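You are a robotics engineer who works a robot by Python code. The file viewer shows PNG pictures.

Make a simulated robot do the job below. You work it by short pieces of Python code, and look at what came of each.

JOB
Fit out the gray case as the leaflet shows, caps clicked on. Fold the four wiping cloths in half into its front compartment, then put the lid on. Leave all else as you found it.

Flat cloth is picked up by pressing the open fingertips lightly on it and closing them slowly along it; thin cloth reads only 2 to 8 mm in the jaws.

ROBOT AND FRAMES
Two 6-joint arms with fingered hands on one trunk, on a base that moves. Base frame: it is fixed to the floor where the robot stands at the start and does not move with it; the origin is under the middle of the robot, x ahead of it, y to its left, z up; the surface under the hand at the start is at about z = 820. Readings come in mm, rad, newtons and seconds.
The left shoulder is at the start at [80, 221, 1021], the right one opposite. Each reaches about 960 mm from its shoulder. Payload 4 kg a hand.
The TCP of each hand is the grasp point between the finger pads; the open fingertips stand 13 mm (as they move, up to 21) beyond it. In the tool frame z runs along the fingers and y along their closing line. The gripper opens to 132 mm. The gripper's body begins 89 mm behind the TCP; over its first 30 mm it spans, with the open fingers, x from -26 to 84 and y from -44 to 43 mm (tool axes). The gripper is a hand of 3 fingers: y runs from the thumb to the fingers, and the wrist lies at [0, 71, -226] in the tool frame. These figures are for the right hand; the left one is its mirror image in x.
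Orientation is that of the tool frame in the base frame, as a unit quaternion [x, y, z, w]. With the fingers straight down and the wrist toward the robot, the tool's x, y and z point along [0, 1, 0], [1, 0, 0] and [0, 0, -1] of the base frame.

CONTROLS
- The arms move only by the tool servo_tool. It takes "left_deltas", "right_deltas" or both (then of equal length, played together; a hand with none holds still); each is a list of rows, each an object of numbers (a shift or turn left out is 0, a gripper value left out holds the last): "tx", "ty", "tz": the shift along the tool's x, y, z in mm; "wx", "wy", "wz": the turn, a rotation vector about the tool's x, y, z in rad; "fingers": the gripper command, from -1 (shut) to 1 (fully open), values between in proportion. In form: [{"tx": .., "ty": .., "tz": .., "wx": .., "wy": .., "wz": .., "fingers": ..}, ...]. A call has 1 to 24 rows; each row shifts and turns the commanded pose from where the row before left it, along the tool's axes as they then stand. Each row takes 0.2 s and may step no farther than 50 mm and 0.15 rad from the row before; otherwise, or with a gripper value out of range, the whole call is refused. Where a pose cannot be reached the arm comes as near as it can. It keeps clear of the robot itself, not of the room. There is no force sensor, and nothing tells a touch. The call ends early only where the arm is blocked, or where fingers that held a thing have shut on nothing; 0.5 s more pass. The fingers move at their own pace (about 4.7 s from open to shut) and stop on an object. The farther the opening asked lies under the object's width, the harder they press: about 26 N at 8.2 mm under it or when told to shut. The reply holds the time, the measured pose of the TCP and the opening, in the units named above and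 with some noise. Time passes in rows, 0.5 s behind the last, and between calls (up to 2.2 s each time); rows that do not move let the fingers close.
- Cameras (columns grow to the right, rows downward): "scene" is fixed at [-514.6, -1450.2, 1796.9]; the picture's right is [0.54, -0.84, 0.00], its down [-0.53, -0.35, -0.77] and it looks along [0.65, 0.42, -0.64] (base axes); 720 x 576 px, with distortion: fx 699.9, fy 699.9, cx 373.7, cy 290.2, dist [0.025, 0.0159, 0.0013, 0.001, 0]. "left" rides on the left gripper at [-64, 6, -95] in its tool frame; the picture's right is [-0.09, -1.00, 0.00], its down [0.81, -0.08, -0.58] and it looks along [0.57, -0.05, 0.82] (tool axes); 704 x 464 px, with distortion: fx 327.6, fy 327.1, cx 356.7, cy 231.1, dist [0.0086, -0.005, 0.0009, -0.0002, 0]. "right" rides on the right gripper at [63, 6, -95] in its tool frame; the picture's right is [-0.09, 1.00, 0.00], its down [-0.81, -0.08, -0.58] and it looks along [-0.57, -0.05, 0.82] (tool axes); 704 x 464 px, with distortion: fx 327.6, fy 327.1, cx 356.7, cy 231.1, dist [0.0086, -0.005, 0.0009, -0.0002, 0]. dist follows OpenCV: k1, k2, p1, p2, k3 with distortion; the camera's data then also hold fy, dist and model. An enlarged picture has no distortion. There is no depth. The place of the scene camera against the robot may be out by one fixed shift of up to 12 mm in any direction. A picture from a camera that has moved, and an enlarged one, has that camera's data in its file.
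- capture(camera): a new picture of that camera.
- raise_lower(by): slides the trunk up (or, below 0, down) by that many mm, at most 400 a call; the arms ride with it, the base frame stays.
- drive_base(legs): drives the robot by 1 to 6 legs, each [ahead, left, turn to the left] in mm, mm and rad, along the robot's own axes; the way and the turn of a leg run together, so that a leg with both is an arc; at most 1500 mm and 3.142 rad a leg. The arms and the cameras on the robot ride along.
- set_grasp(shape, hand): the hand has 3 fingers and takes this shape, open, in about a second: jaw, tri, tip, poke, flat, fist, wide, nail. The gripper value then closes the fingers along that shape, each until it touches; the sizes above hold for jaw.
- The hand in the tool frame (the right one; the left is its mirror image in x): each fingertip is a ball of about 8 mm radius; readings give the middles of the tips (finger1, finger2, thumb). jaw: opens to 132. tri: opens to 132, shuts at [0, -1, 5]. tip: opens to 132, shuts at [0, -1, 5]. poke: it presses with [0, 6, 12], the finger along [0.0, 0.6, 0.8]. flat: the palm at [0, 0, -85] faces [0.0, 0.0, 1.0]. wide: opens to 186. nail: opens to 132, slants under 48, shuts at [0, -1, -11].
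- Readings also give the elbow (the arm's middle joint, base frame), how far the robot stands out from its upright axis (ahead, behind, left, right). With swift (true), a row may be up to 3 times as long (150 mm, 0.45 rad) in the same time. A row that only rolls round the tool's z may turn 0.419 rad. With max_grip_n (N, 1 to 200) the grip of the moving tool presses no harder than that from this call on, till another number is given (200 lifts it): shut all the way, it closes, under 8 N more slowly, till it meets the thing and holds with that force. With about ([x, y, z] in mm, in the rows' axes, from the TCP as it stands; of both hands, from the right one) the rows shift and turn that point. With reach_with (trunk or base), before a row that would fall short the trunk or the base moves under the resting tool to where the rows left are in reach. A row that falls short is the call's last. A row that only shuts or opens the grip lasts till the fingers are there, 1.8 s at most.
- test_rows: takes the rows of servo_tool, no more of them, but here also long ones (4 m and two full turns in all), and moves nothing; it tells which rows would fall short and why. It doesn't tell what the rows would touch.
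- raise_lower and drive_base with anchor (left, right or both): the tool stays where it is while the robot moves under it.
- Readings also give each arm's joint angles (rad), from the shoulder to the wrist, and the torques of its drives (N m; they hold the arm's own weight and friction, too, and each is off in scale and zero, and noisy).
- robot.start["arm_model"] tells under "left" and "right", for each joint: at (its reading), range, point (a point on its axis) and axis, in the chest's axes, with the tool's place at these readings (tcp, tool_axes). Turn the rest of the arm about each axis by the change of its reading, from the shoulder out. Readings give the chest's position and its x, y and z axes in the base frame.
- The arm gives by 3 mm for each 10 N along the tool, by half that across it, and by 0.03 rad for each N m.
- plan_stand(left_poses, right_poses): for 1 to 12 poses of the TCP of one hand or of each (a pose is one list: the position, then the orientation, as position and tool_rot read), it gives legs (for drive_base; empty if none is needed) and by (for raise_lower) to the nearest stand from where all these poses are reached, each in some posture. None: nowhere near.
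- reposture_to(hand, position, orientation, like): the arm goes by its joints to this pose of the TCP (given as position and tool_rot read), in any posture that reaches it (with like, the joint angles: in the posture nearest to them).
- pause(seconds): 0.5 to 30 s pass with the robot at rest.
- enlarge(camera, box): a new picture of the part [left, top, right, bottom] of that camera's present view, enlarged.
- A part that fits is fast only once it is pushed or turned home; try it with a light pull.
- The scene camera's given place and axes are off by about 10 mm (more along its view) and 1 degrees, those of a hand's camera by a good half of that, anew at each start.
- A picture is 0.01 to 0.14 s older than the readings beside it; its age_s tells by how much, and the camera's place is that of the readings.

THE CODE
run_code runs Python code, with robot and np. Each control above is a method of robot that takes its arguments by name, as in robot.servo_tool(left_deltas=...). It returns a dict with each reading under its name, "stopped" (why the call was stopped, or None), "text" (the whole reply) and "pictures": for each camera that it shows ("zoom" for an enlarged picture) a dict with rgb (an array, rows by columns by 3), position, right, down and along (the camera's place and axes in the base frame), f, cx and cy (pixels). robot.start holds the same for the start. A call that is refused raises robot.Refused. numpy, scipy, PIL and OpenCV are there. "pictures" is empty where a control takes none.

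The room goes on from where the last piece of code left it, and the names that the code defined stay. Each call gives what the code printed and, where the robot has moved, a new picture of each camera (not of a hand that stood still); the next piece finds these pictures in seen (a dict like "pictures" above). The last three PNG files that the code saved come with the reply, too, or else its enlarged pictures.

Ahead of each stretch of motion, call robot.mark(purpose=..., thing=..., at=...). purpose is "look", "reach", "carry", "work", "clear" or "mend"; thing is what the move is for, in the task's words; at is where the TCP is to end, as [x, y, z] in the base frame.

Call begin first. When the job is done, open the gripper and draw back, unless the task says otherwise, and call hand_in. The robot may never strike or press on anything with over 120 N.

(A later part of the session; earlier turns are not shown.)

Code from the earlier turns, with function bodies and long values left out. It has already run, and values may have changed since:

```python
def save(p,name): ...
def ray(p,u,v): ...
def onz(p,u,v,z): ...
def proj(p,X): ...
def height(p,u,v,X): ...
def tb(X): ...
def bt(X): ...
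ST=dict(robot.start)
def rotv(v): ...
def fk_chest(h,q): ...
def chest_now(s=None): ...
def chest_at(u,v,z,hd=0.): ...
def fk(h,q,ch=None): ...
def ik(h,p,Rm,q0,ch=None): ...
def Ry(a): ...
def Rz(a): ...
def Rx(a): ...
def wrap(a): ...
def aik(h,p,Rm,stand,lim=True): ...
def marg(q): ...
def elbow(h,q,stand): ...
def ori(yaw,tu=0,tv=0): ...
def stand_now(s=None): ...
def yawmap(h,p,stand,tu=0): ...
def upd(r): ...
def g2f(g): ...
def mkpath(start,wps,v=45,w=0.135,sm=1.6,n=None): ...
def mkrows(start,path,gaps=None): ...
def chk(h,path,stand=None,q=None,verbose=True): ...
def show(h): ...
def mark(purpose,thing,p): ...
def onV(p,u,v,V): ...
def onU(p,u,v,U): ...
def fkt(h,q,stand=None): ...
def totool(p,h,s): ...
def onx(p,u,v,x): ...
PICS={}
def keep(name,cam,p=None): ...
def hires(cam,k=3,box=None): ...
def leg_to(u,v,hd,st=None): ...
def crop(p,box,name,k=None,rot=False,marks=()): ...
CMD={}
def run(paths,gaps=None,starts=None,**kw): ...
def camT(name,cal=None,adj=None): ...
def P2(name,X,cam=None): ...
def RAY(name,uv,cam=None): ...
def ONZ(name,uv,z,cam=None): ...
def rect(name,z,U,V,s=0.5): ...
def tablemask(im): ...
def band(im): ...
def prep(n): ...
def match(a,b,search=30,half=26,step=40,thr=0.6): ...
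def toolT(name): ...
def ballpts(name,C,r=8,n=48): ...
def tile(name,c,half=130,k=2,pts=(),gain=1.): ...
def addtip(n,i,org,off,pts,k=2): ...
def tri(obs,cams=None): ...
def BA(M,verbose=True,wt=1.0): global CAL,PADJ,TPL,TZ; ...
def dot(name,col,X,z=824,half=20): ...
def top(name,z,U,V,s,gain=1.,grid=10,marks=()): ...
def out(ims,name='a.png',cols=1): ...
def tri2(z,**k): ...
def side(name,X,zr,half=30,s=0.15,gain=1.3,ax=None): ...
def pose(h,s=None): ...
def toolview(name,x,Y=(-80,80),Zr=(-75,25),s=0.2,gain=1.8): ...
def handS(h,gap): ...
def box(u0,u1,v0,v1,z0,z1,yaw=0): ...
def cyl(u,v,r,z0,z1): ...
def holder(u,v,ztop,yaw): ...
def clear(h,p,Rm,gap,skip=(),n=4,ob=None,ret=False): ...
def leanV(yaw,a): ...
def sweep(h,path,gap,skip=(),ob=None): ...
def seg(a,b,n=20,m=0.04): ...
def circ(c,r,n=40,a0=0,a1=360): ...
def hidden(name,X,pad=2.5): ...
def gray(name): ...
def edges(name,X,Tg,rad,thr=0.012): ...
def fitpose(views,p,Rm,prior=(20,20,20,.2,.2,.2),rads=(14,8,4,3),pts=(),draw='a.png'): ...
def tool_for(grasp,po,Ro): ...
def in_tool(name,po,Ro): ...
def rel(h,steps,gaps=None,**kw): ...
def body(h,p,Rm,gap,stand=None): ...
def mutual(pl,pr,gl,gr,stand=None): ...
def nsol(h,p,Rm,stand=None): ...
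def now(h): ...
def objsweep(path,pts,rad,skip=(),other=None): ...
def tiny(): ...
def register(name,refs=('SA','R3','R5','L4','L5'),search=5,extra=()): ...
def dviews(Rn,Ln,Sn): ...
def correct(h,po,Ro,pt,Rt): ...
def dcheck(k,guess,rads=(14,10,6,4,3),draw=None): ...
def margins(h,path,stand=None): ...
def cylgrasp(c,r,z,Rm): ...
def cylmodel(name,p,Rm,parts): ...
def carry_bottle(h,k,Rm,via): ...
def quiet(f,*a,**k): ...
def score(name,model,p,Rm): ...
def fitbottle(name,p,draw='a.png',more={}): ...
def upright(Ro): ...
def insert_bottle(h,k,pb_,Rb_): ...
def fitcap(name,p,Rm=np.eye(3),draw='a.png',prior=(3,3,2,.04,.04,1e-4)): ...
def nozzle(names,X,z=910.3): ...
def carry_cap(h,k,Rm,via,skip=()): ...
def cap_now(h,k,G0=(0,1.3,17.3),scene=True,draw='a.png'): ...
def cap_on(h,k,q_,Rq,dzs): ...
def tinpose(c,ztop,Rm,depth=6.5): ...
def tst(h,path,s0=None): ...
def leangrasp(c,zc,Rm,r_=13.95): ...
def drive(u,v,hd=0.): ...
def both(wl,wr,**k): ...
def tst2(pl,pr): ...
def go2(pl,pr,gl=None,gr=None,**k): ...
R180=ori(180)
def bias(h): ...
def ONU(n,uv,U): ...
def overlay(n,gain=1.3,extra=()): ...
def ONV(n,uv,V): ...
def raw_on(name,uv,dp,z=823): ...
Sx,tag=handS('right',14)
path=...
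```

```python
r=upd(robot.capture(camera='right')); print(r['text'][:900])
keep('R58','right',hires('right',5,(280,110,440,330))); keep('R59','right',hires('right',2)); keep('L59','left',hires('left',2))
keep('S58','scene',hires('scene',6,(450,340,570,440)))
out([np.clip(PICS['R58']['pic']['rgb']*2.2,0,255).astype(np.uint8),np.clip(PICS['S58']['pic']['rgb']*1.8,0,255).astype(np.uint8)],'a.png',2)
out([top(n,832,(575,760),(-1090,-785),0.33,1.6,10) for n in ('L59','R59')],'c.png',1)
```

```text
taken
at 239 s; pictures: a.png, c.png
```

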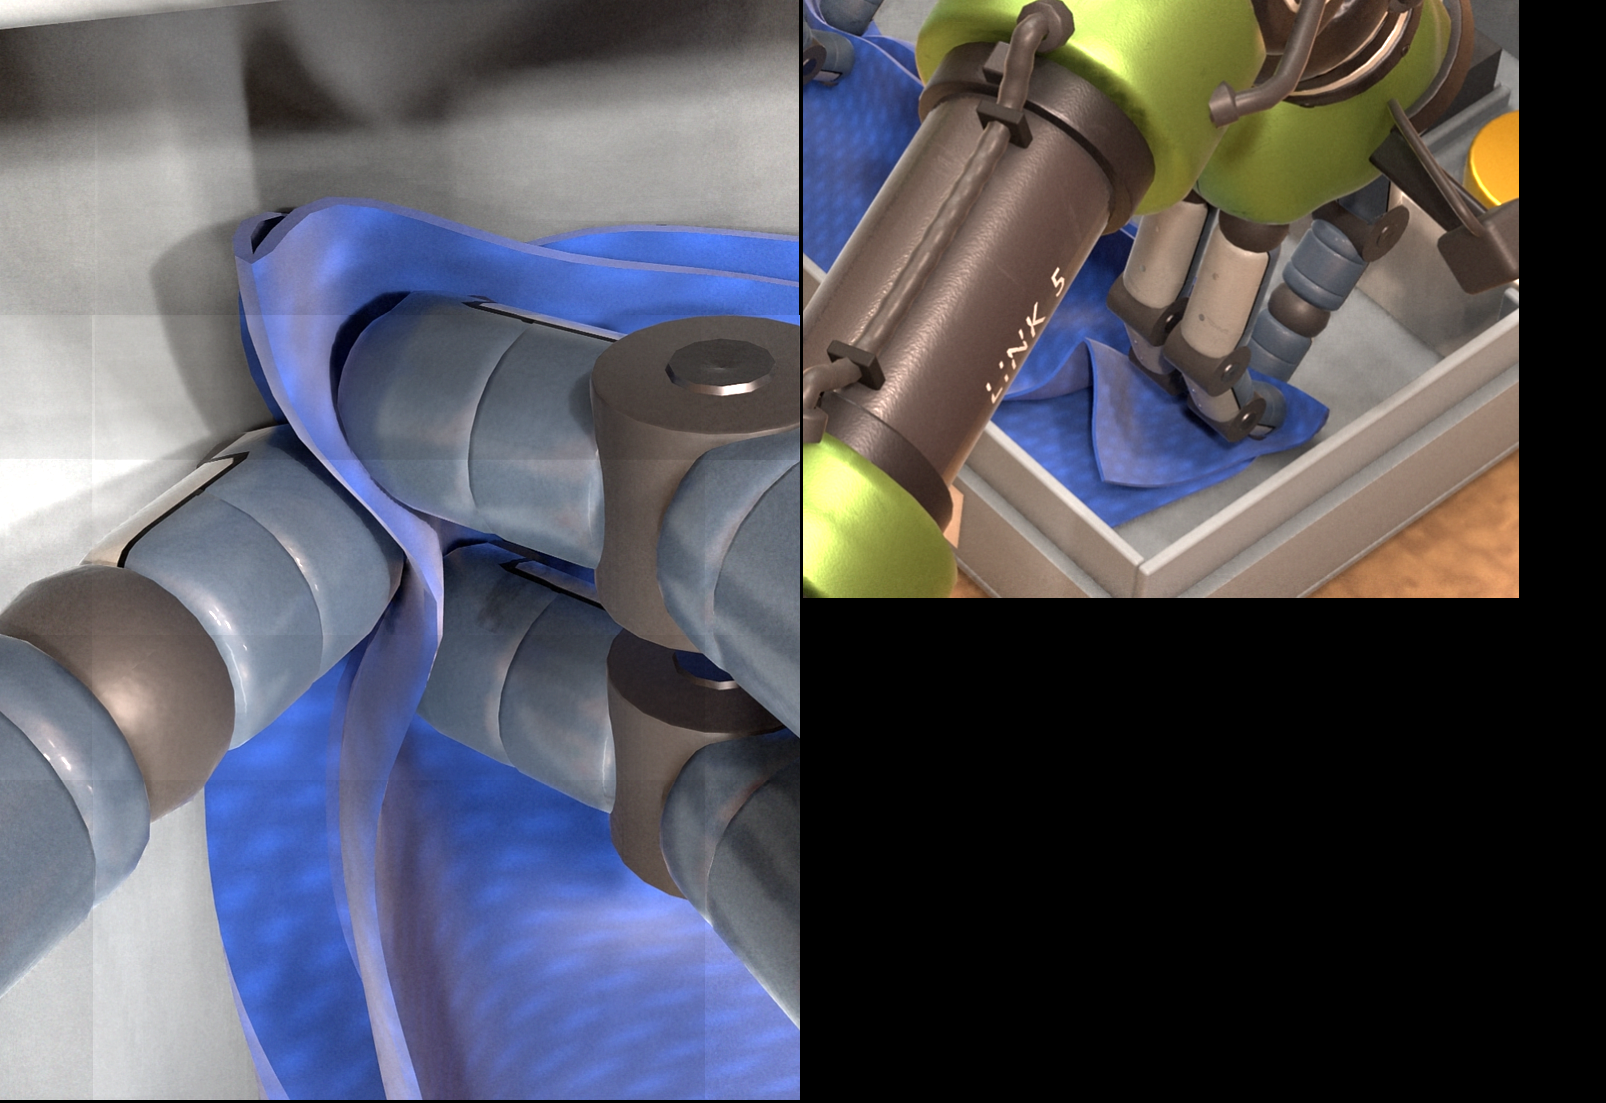

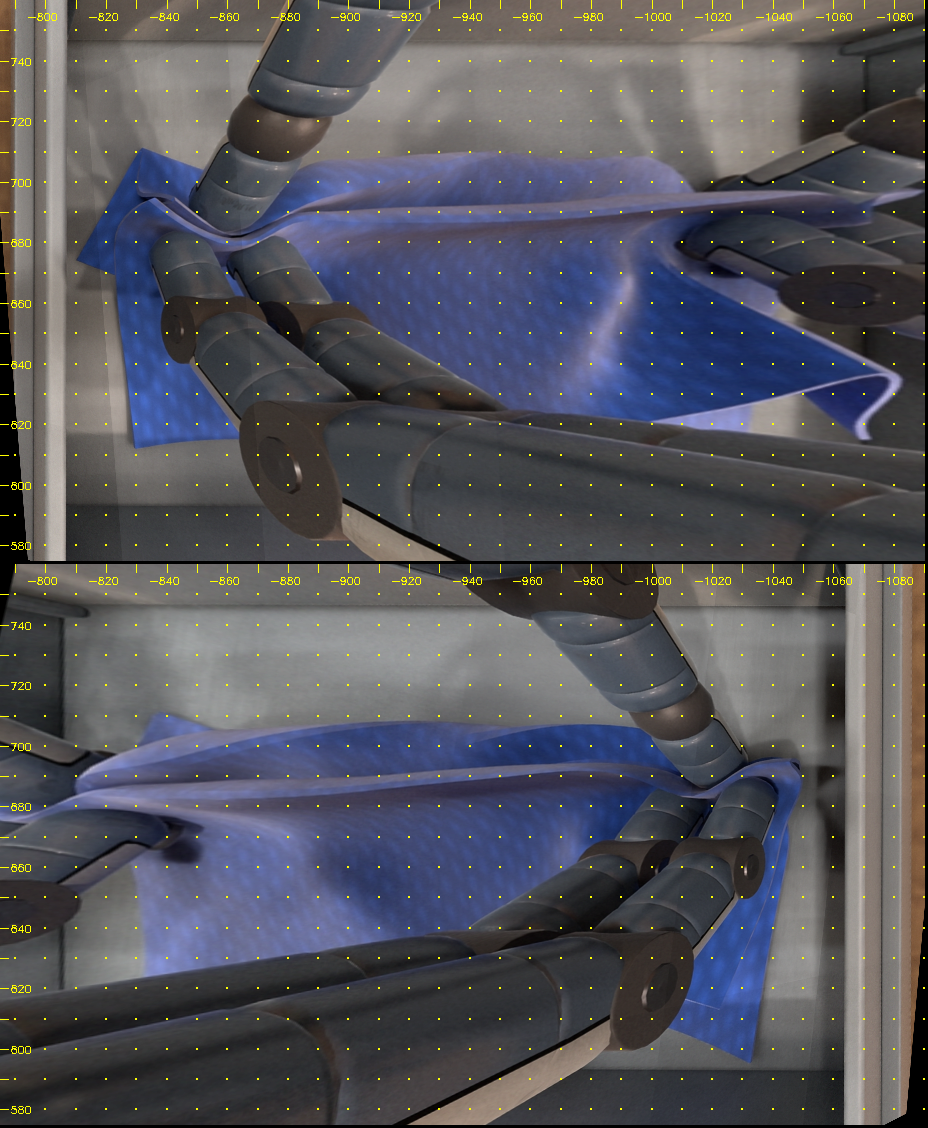

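```python
wl=[([676,-848,868],R180,10),([640,-849,915],R180,16),([612,-850,940],R180,14)]
wr=[([680,-1027,862],R180,10),([642,-1026,922],R180,19),([612,-1025,955],R180,16)]
pl,pr=both(wl,wr)
print([round(float(np.linalg.norm(a[0]-b[0])),1) for a,b in zip(pl,pr)])
if tst2(pl,pr):
    sweep('left',pl,10,('floor','table')); sweep('right',pr,8,('floor','table'))
    mark('mend','blue wiping cloth',pr[-1][0])
    r=go2(pl,pr,None)
    keep('L60','left',hires('left',2)); keep('R60','right',hires('right',2)); keep('S60','scene',hires('scene',6,(410,300,560,440)))
    out([np.clip(PICS['S60']['pic']['rgb']*1.5,0,255).astype(np.uint8)],'a.png')
```

```text
[179.3, 179.2, 179.2, 178.7, 178.1, 177.6, 177.2, 176.7, 176.1, 175.8, 175.6]
reach ok 0.17 0.2 11
left clearance [(17.3, 'div', 'th1.8', 0), (28.8, 'wL', 'f21.5', 0), (33.7, 'sL', 'f20.7', 0), (37.9, 'wF', 'f11.0', 4), (52.6, 'lid', 'cam', 0), (54.0, 'bb', 'th2.0', 0)]
right clearance [(8.0, 'div', 'th2.0', 0), (28.4, 'wR', 'f11.8', 0), (33.5, 'sR', 'f11.0', 0), (41.5, 'wF', 'f11.0', 4), (48.6, 'tin', 'th2.0', 0), (56.7, 'sF', 'f11.0', 3)]
left p [ 612.6 -849.4  940.3] yaw 179.73 z [-0.003  0.002 -1.   ] gap 10.3 q [-0.363, -0.026, 0.0, 2.164, -0.239, -1.478, -2.831]
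   err [0.6 0.6 0.3] [ 0.13  0.19 -0.27] t 241.7
right p [  612.  -1023.5   953.8] yaw -179.54 z [-0.003  0.007 -1.   ] gap 0.0 q [-0.429, 0.023, 0.0, 2.152, -0.253, -1.517, -2.805]
   err [-0.   1.5 -1.2] [0.39 0.15 0.46] t 241.7
at 242 s; pictures: scene, right, left, a.png
```

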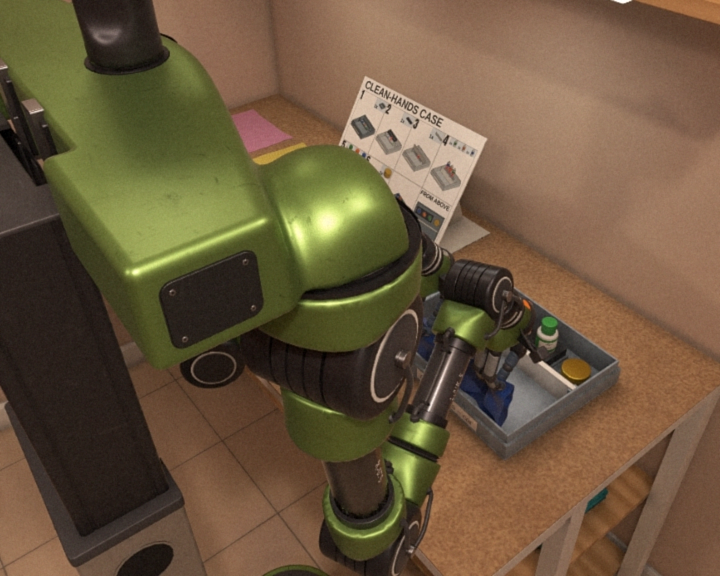

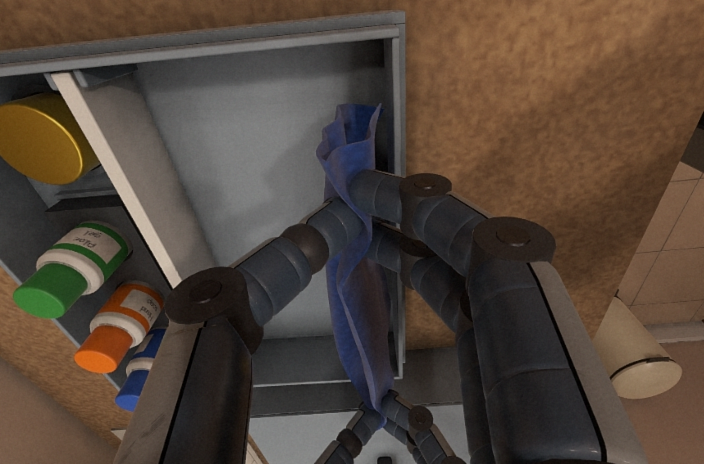

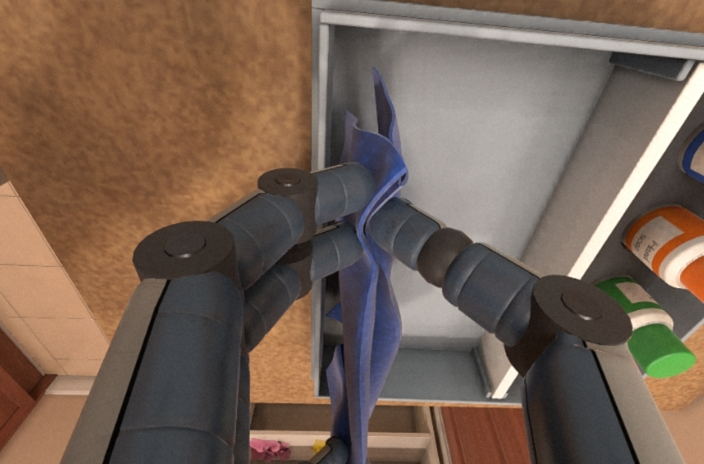

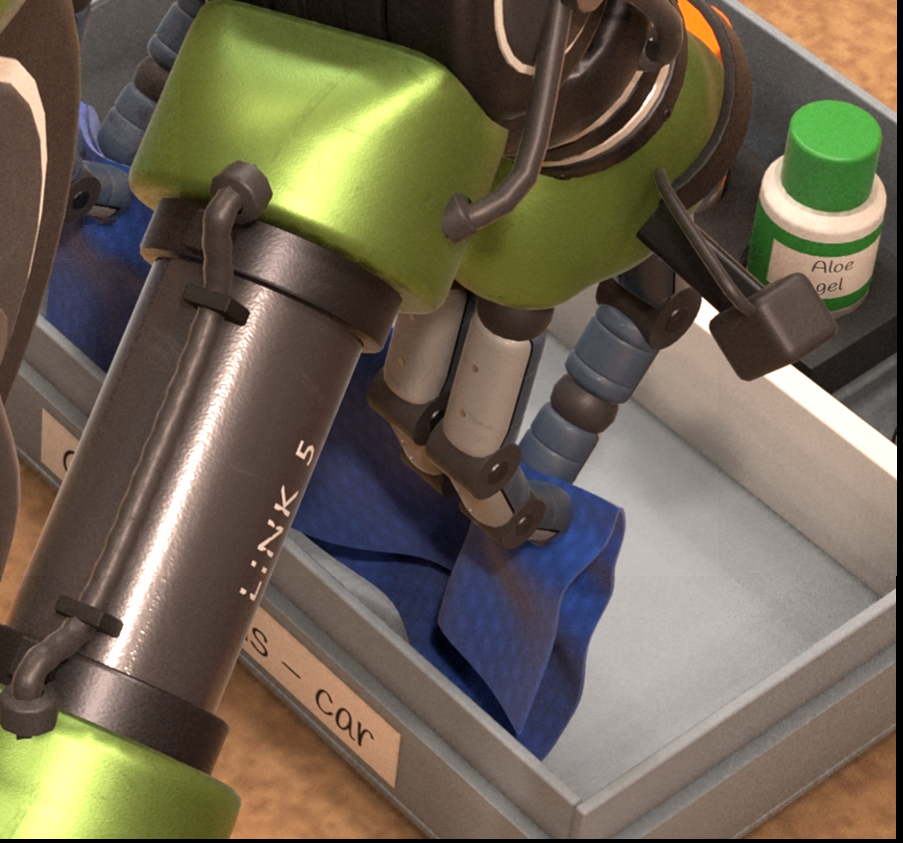

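```python
wl=[([600,-849,974],R180,16),([566,-848,974],R180,16),([492,-848,918],R180,18),([486,-848,902],R180,10),([512,-848,876],R180,11),([536,-848,858],R180,11)]
wr=[([600,-1026,982],R180,14),([566,-1027,980],R180,16),([492,-1027,919],R180,18.5),([486,-1027,903],R180,10),([512,-1027,877],R180,11),([536,-1027,859],R180,11)]
pl,pr=both(wl,wr)
ok=tst2(pl,pr); sweep('left',pl,10); sweep('right',pr,8); mutual(pl,pr,10,8)
print(ST['trunk travel left (down, up)'])
for U in (505,512,518):
    print(U,clear('right',np.array([U,-1027,834.]),ori(180,-1.5),38,('floor','table'),3),clear('left',np.array([U,-848,834.]),ori(180,-1.5),38,('floor','table'),3))
```

```text
reach ok 0.17 0.19 19
left clearance [(5.4, 'wF', 'th1.5', 18), (13.4, 'sF', 'th0.8', 18), (24.0, 'table', 'f10.0', 18), (38.3, 'floor', 'th0.0', 18), (42.1, 'wL', 'th1.5', 18), (49.2, 'sL', 'th0.8', 18)]
right clearance [(6.4, 'wF', 'th1.5', 18), (14.6, 'sF', 'th0.8', 18), (25.0, 'table', 'f10.0', 18), (39.7, 'floor', 'th0.0', 18), (42.5, 'wR', 'th1.5', 18), (49.7, 'sR', 'th0.8', 18)]
mutual (59.9, 'wrist', 'wrist', 0)
[-644.0, 196.0]
505 [(18.4, 'wF', 'th2.0'), (20.6, 'sF', 'th1.7'), (47.0, 'wR', 'th2.0')] [(18.4, 'wF', 'th2.0'), (20.6, 'sF', 'th1.7'), (34.5, 'lid', 'cam')]
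512 [(11.4, 'wF', 'th2.0'), (14.2, 'sF', 'th1.7'), (43.8, 'wR', 'th2.0')] [(11.4, 'wF', 'th2.0'), (14.2, 'sF', 'th1.7'), (34.6, 'lid', 'cam')]
518 [(5.4, 'wF', 'th2.0'), (8.8, 'sF', 'th1.5'), (41.6, 'wR', 'th2.0')] [(5.4, 'wF', 'th2.0'), (8.8, 'sF', 'th1.5'), (34.7, 'lid', 'cam')]
at 242 s; pictures: scene
```

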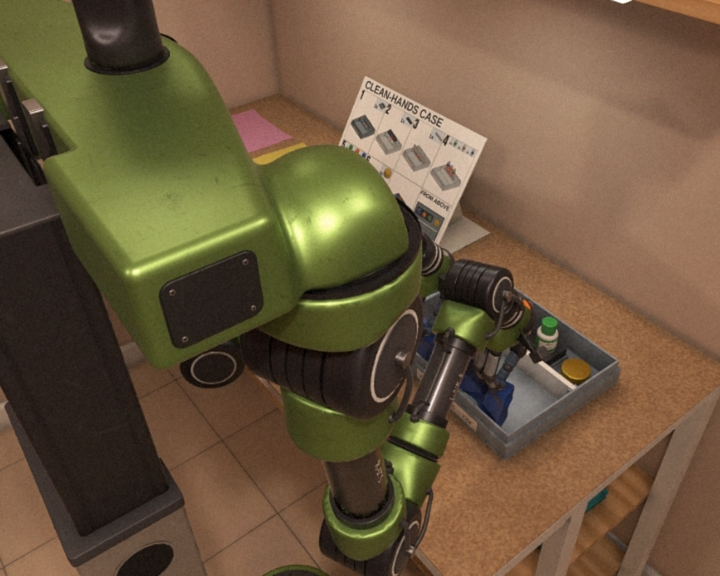

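```python
wl=[([600,-849,974],R180,16),([566,-848,974],R180,16),([484,-848,918],R180,18),([478,-848,902],R180,10),([504,-848,876],R180,11),([531,-848,853],R180,11)]
wr=[([600,-1026,982],R180,14),([566,-1027,980],R180,16),([484,-1027,919],R180,18.5),([478,-1027,903],R180,10),([504,-1027,877],R180,11),([531,-1027,854],R180,11)]
pl,pr=both(wl,wr)
ok=tst2(pl,pr); sweep('left',pl,10); sweep('right',pr,8)
if ok:
    mark('mend','blue wiping cloth',pr[-1][0])
    r=go2(pl,pr,None)
    keep('L61','left',hires('left',2)); keep('R61','right',hires('right',2))
    out([top(n,824,(440,640),(-1090,-785),0.33,1.4,10) for n in ('L61','R61')],'c.png',1)
```

```text
reach ok 0.17 0.19 20
left clearance [(7.1, 'wF', 'th1.7', 19), (14.9, 'sF', 'th1.0', 19), (19.0, 'table', 'f10.0', 19), (39.4, 'floor', 'th0.3', 19), (42.4, 'wL', 'th1.8', 19), (49.6, 'sL', 'th1.2', 19)]
right clearance [(8.1, 'wF', 'th1.7', 19), (16.0, 'sF', 'th1.0', 19), (20.0, 'table', 'f10.0', 19), (40.8, 'floor', 'th0.3', 19), (42.8, 'wR', 'th1.8', 19), (50.1, 'sR', 'th1.2', 19)]
left p [ 531.  -846.9  853.2] yaw 179.73 z [-0.006  0.002 -1.   ] gap 10.3 q [-0.466, -0.305, 0.0, 2.154, -0.318, -1.229, -2.656]
   err [0.  1.1 0.2] [ 0.11  0.35 -0.27] t 246.8
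right p [  530.6 -1025.6   853.6] yaw -179.54 z [-0.001  0.008 -1.   ] gap 0.0 q [-0.538, -0.265, 0.0, 2.122, -0.335, -1.243, -2.615]
   err [-0.4  1.4 -0.4] [0.48 0.08 0.46] t 246.8
at 247 s; pictures: scene, right, left, c.png
```

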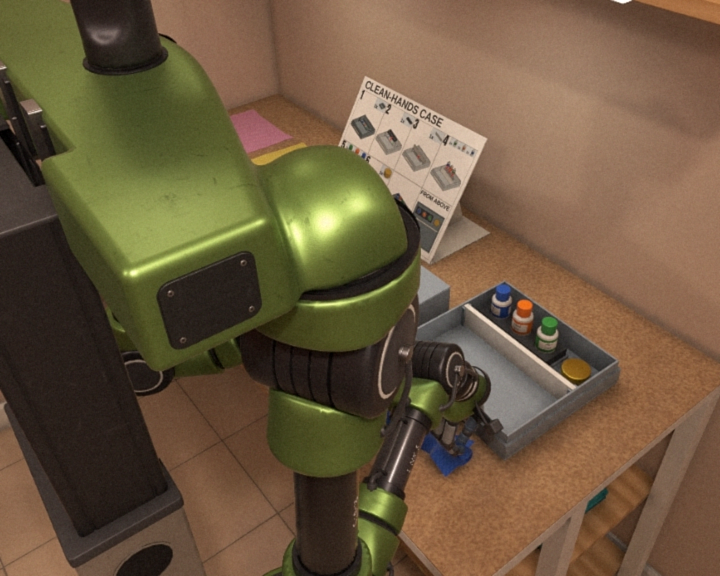

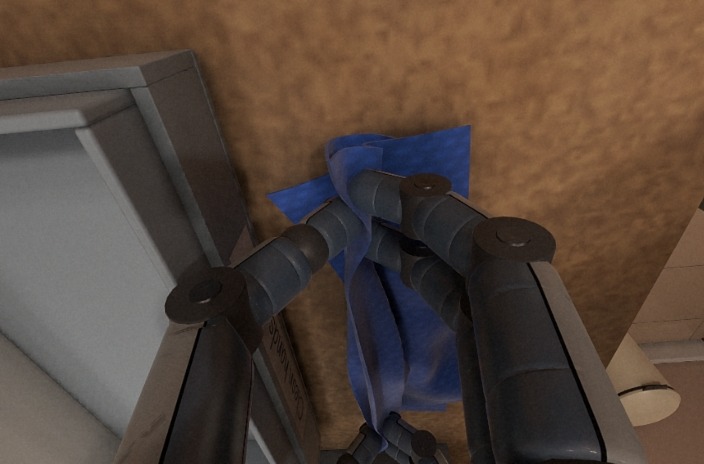

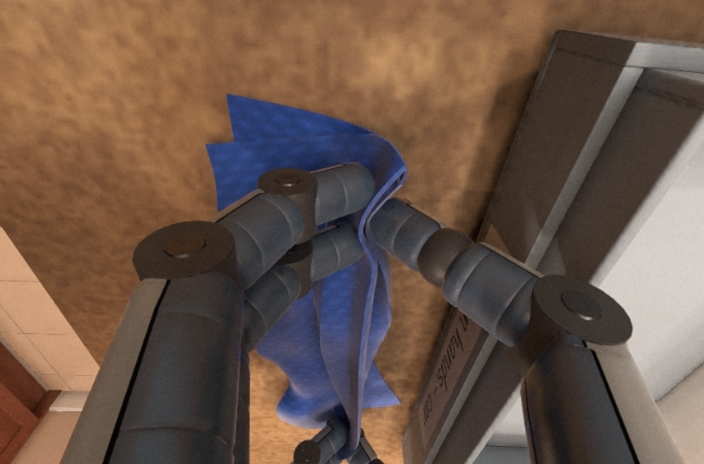

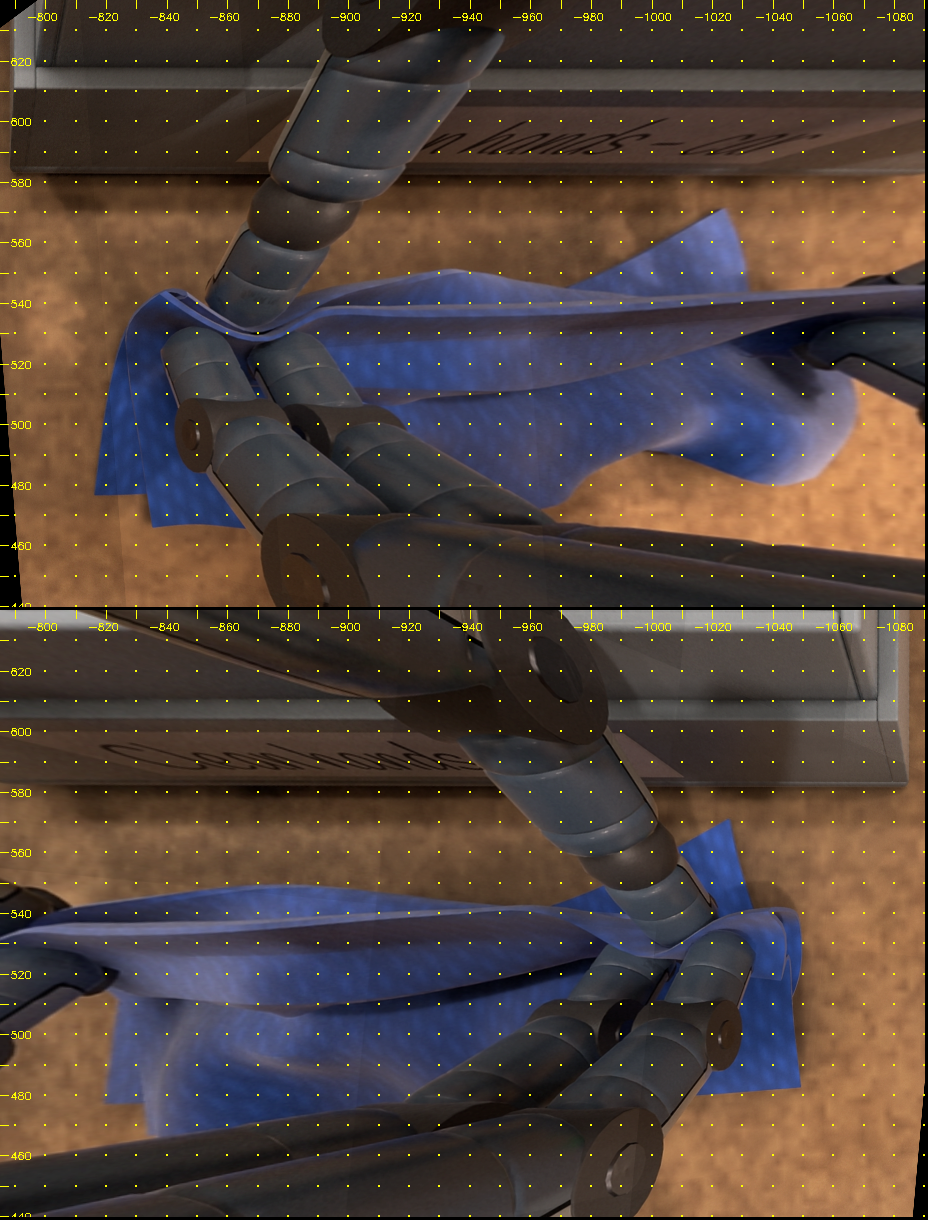

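```python
wl=[([535,-850,900],R180,16),([570,-855,968],R180,20),([606,-856,974],R180,14),([603,-856,945],R180,14),([594,-856,922],R180,12)]
wr=[([535,-1026,925],R180,24),([570,-1022,1030],R180,29),([606,-1021,1040],R180,14.3),([603,-1021,1013],R180,13),([594,-1021,990],R180,12)]
pl,pr=both(wl,wr)
print([round(float(np.linalg.norm(a[0]-b[0])),1) for a,b in zip(pl,pr)])
ok=tst2(pl,pr); sweep('left',pl,10); sweep('right',pr,8); mutual(pl,pr,10,8)
if ok:
    mark('mend','blue wiping cloth',pr[-1][0])
    r=go2(pl,pr,None)
    keep('L62','left',hires('left',2)); keep('R62','right',hires('right',2)); keep('S62','scene',hires('scene',6,(410,290,560,440)))
    out([np.clip(PICS['S62']['pic']['rgb']*1.5,0,255).astype(np.uint8)],'a.png')
```

```text
[178.7, 178.2, 177.8, 177.5, 177.1, 176.9, 177.3, 177.9, 178.0, 177.8, 177.8, 178.1, 178.4, 178.5, 178.5, 178.5]
reach ok 0.18 0.14 16
left clearance [(9.3, 'wF', 'th1.7', 0), (16.9, 'sF', 'th1.0', 0), (23.6, 'table', 'f10.0', 0), (41.8, 'floor', 'th0.2', 0), (43.4, 'wL', 'th1.7', 0), (50.8, 'sL', 'th1.0', 0)]
right clearance [(11.4, 'wF', 'th1.5', 0), (19.5, 'sF', 'th1.0', 0), (26.9, 'table', 'f10.0', 0), (44.3, 'wR', 'th1.5', 0), (44.6, 'floor', 'th0.2', 0), (51.9, 'sR', 'th1.0', 0)]
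mutual (60.9, 'wrist', 'wrist', 5)
left p [ 594.1 -855.3  923.2] yaw 179.73 z [-0.003  0.002 -1.   ] gap 10.4 q [-0.398, -0.086, 0.0, 2.171, -0.26, -1.436, -2.786]
   err [0.1 0.7 1.2] [ 0.13  0.19 -0.27] t 250.5
right p [  593.8 -1019.7   989.3] yaw -179.54 z [-0.001  0.006 -1.   ] gap 0.0 q [-0.461, 0.042, 0.0, 2.251, -0.272, -1.639, -2.812]
   err [-0.2  1.3 -0.7] [0.32 0.05 0.46] t 250.5
at 251 s; pictures: scene, right, left, a.png
```

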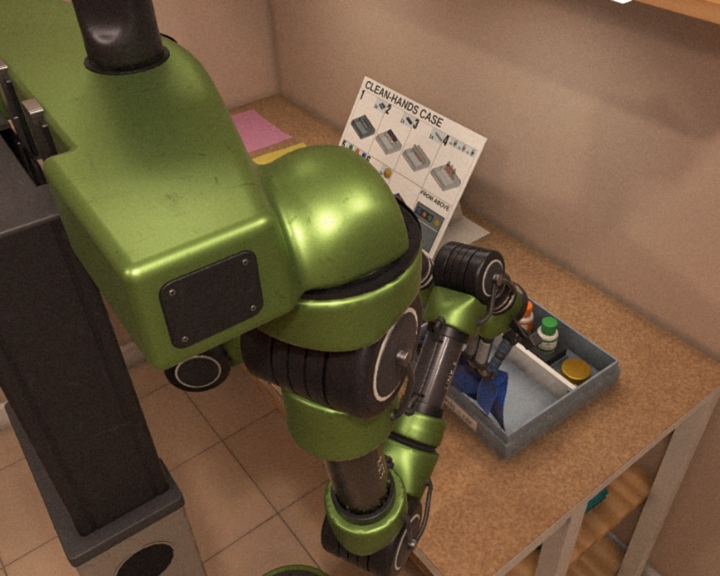

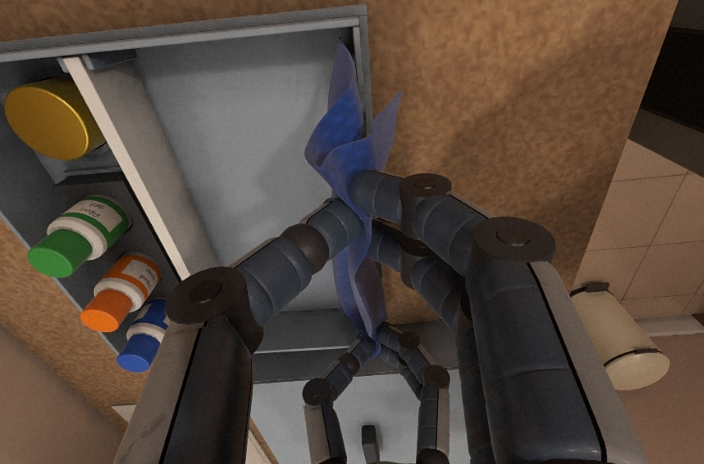

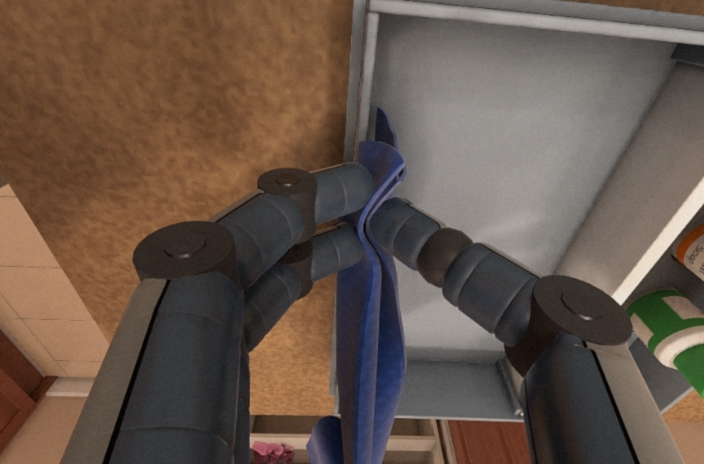

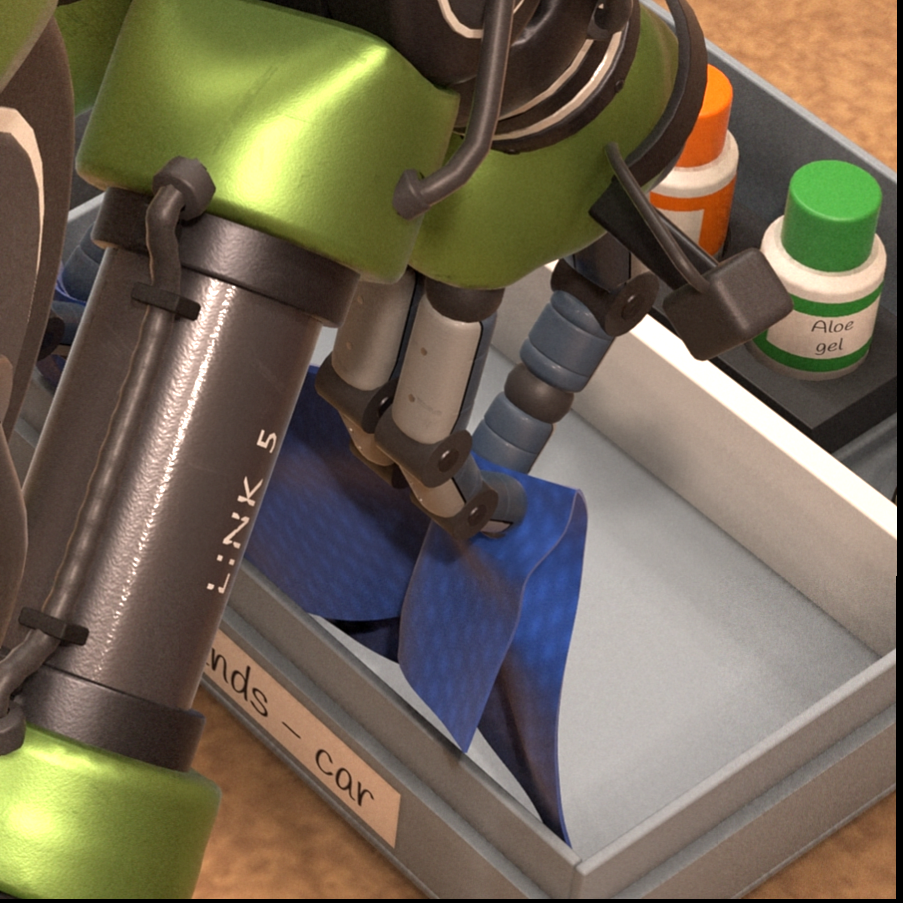

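```python
print('far right',[ONZ('R62',np.array([677,77.]),z).round(0) for z in (830,840,850,860)])
print('far right S',[ONU('S62',(568,845),u).round(0) for u in (592,600,608)])
print('near right',tri([('S62',(467,752)),('R62',(804,180))]))
print('left low',[ONZ('L62',np.array([757,212.]),z).round(0) for z in (830,840,850,860)])
crop(PICS['L62']['pic'],(640,150,900,480),'a.png',3); crop(PICS['R62']['pic'],(560,20,860,420),'b.png',2.5)
```

```text
far right [array([  601., -1067.,   830.]), array([  601., -1068.,   840.]), array([  600., -1069.,   850.]), array([  600., -1070.,   860.])]
far right S [array([  592., -1069.,   878.]), array([  600., -1063.,   866.]), array([  608., -1057.,   853.])]
near right (array([  568.113, -1049.282,   916.423]), [array([-0.23 ,  0.537,  0.146]), array([ 0.035, -0.081, -0.022])])
left low [array([ 600., -841.,  830.]), array([ 599., -838.,  840.]), array([ 598., -836.,  850.]), array([ 597., -833.,  860.])]
at 251 s; pictures: a.png, b.png
```

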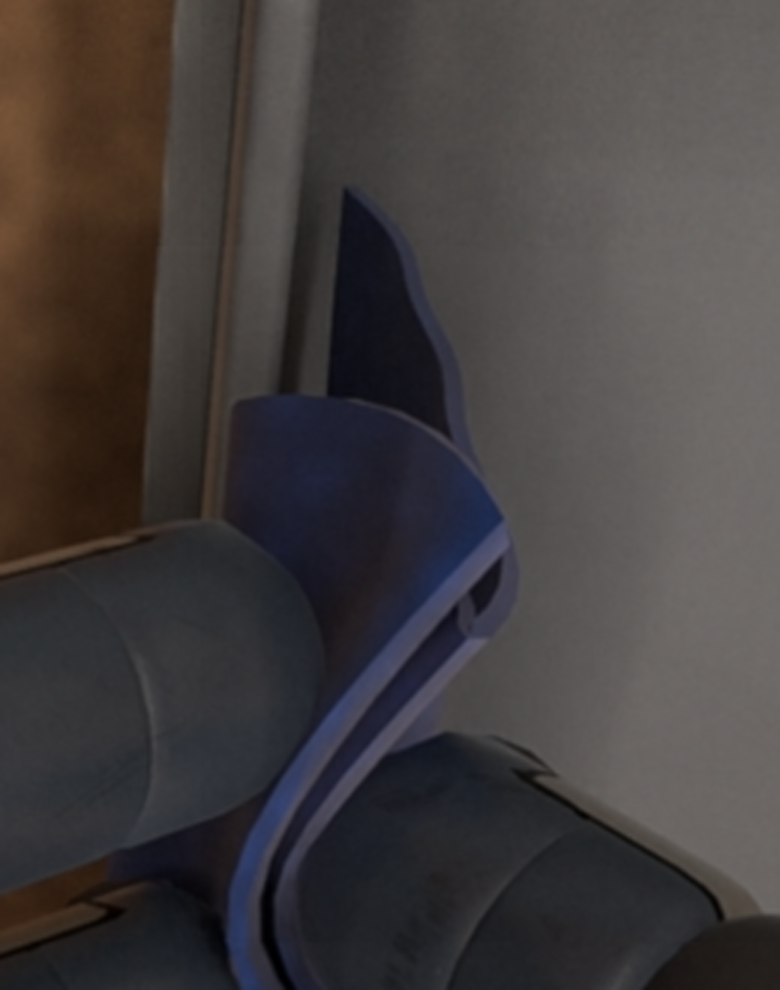

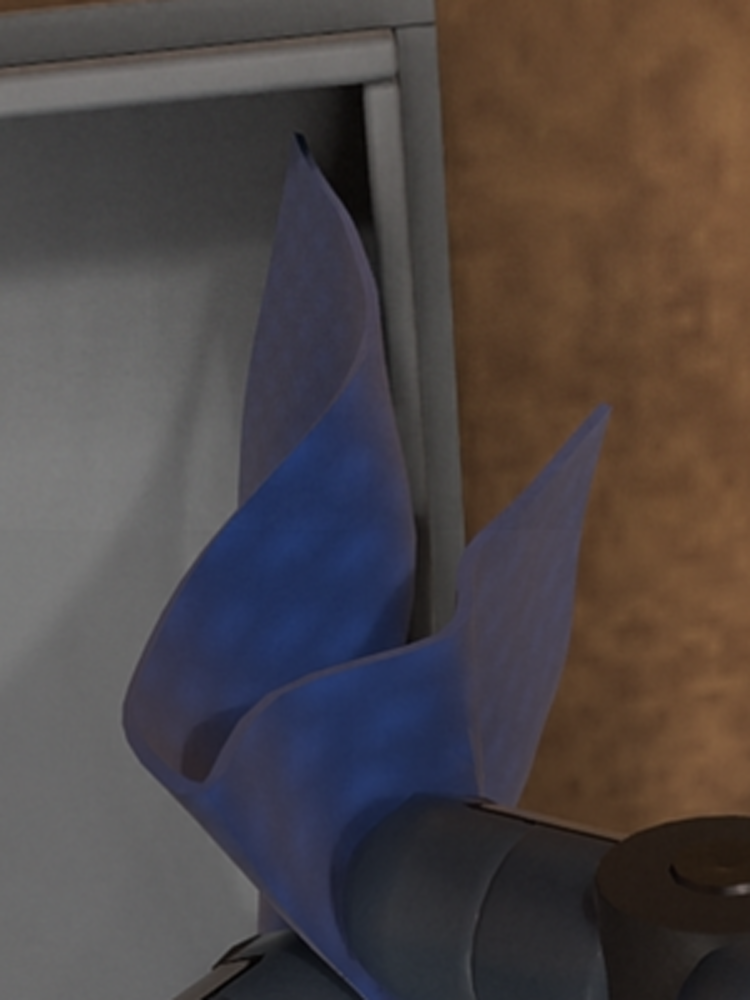

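```python
wl=[([594,-843,917],R180,9),([604,-843,905],R180,10),([626,-844,888],R180,12),([655,-846,864],R180,12),([680,-847,848],R180,10)]
wr=[([594,-1008,986],R180,9),([604,-1008,974],R180,10),([626,-1010,955],R180,12.5),([655,-1012,930],R180,12),([680,-1013,914],R180,10)]
pl,pr=both(wl,wr)
print([round(float(np.linalg.norm(a[0]-b[0])),1) for a,b in zip(pl,pr)])
ok=tst2(pl,pr); sweep('left',pl,10); sweep('right',pr,8)
if ok:
    mark('work','fold blue wiping cloth into the front compartment',pl[-1][0])
    r=go2(pl,pr,None)
    keep('L63','left',hires('left',2)); keep('R63','right',hires('right',2)); keep('S63','scene',hires('scene',6,(410,290,560,440)))
    out([np.clip(PICS['S63']['pic']['rgb']*1.5,0,255).astype(np.uint8)],'a.png')
    out([top(n,831,(575,760),(-1090,-785),0.33,1.4,10) for n in ('L63','R63')],'c.png',1)
```

```text
[178.5, 178.5, 178.7, 178.7, 178.8, 178.9, 178.9, 178.8, 178.7, 178.7, 178.7, 178.6, 178.6, 178.6]
reach ok 0.19 0.2 14
left clearance [(7.7, 'floor', 'f10.0', 13), (8.0, 'wF', 'f10.0', 4), (14.0, 'table', 'f10.0', 13), (17.5, 'div', 'th2.0', 13), (26.2, 'wL', 'f20.0', 6), (27.8, 'sF', 'f10.0', 5)]
right clearance [(51.1, 'wR', 'f10.0', 13), (54.4, 'div', 'th0.2', 13), (60.3, 'wF', 'f10.0', 8), (67.1, 'sR', 'f10.0', 13), (73.7, 'floor', 'f10.0', 13), (79.8, 'sF', 'f10.0', 9)]
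left p [ 680.  -846.1  849.3] yaw 179.79 z [ 0.004  0.002 -1.   ] gap 10.4 q [-0.293, 0.054, 0.0, 1.792, -0.213, -1.175, -2.826]
   err [0.  0.9 1.3] [ 0.12 -0.23 -0.21] t 253.9
right p [  679.7 -1011.1   912.9] yaw -179.54 z [-0.003  0.007 -1.   ] gap 0.0 q [-0.391, 0.147, 0.0, 1.873, -0.234, -1.36, -2.8]
   err [-0.3  1.9 -1.1] [0.39 0.15 0.46] t 253.9
at 254 s; pictures: scene, right, left, a.png, c.png
```

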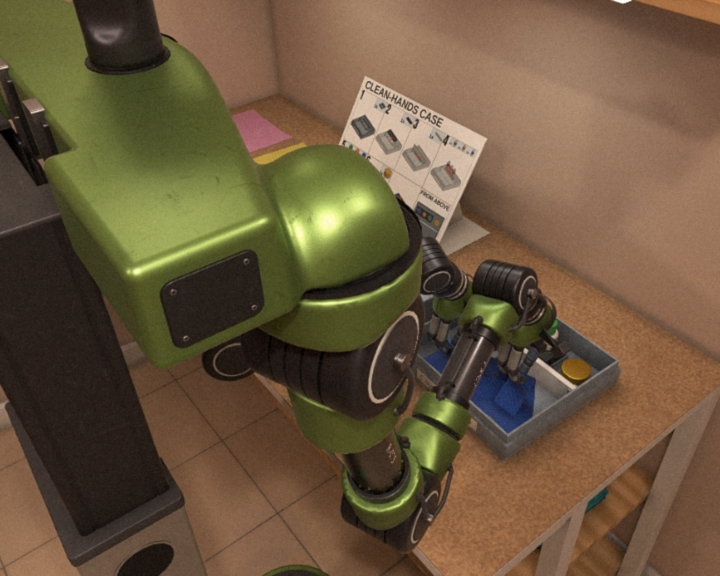

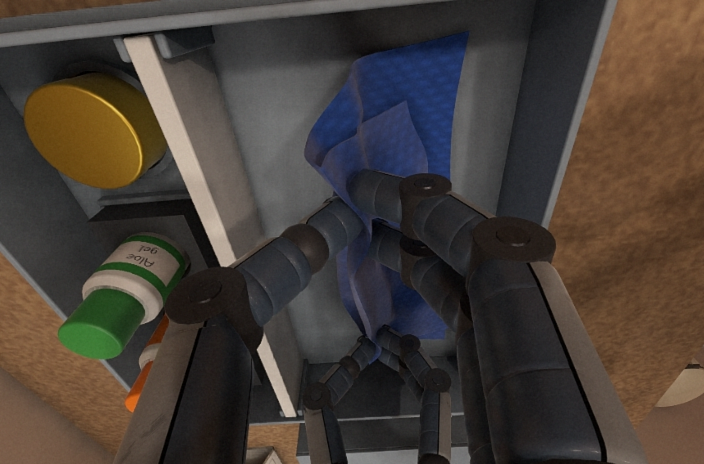

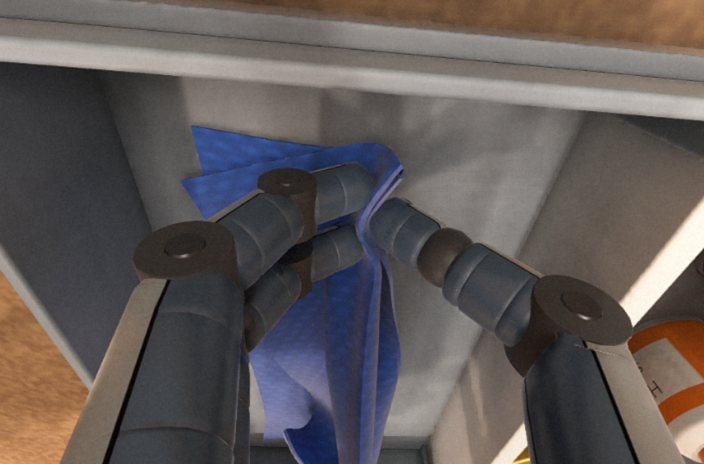

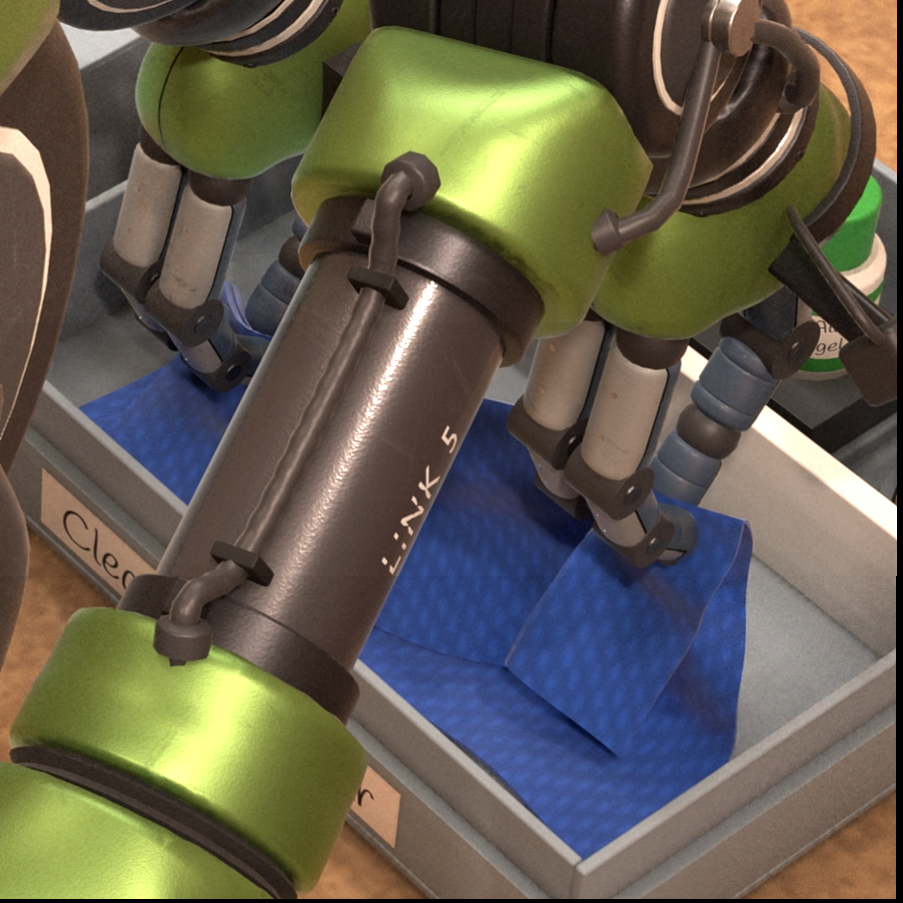

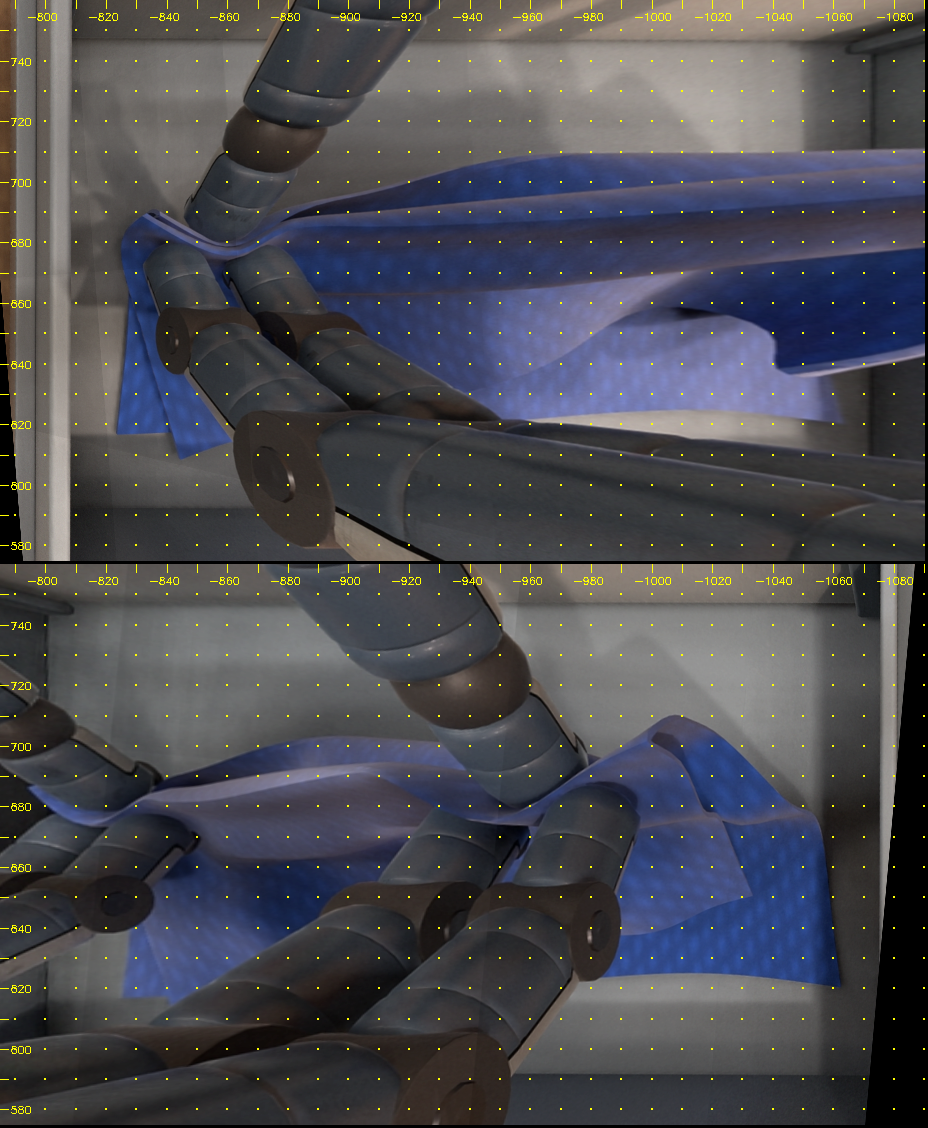

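```python
mark('clear','blue wiping cloth',np.array([700,-847,935.]))
P=[[682,-847,848],[684,-847,848],[686,-847,849],[693,-847,853],[702,-847,862],[710,-847,878],[710,-847,902],[706,-847,925],[704,-847,935]]
path=[(np.array(p,float),R180) for p in P]
sweep('left',path,18)
r=run({'left':path},{'left':18},{'left':CMD['left']})
keep('L64','left',hires('left',2)); keep('R64','right',hires('right',2)); keep('S64','scene',hires('scene',6,(410,290,560,440)))
out([np.clip(PICS['S64']['pic']['rgb']*1.5,0,255).astype(np.uint8)],'a.png')
out([top(n,831,(575,760),(-1090,-785),0.33,1.4,10) for n in ('L64','R64')],'c.png',1)
```

```text
left clearance [(3.8, 'div', 'th1.2', 4), (7.7, 'floor', 'f10.0', 0), (14.0, 'table', 'f10.0', 0), (27.6, 'wL', 'f21.7', 0), (30.0, 'bbn', 'th2.0', 5), (32.6, 'sL', 'f20.8', 0)]
left p [ 703.4 -846.   935.4] yaw 179.73 z [ 0.006  0.001 -1.   ] gap 17.9 q [-0.278, 0.173, 0.0, 1.906, -0.19, -1.396, -2.889]
   err [-0.6  1.   0.4] [ 0.05 -0.32 -0.27] t 256.3
at 258 s; pictures: scene, left, a.png, c.png
```

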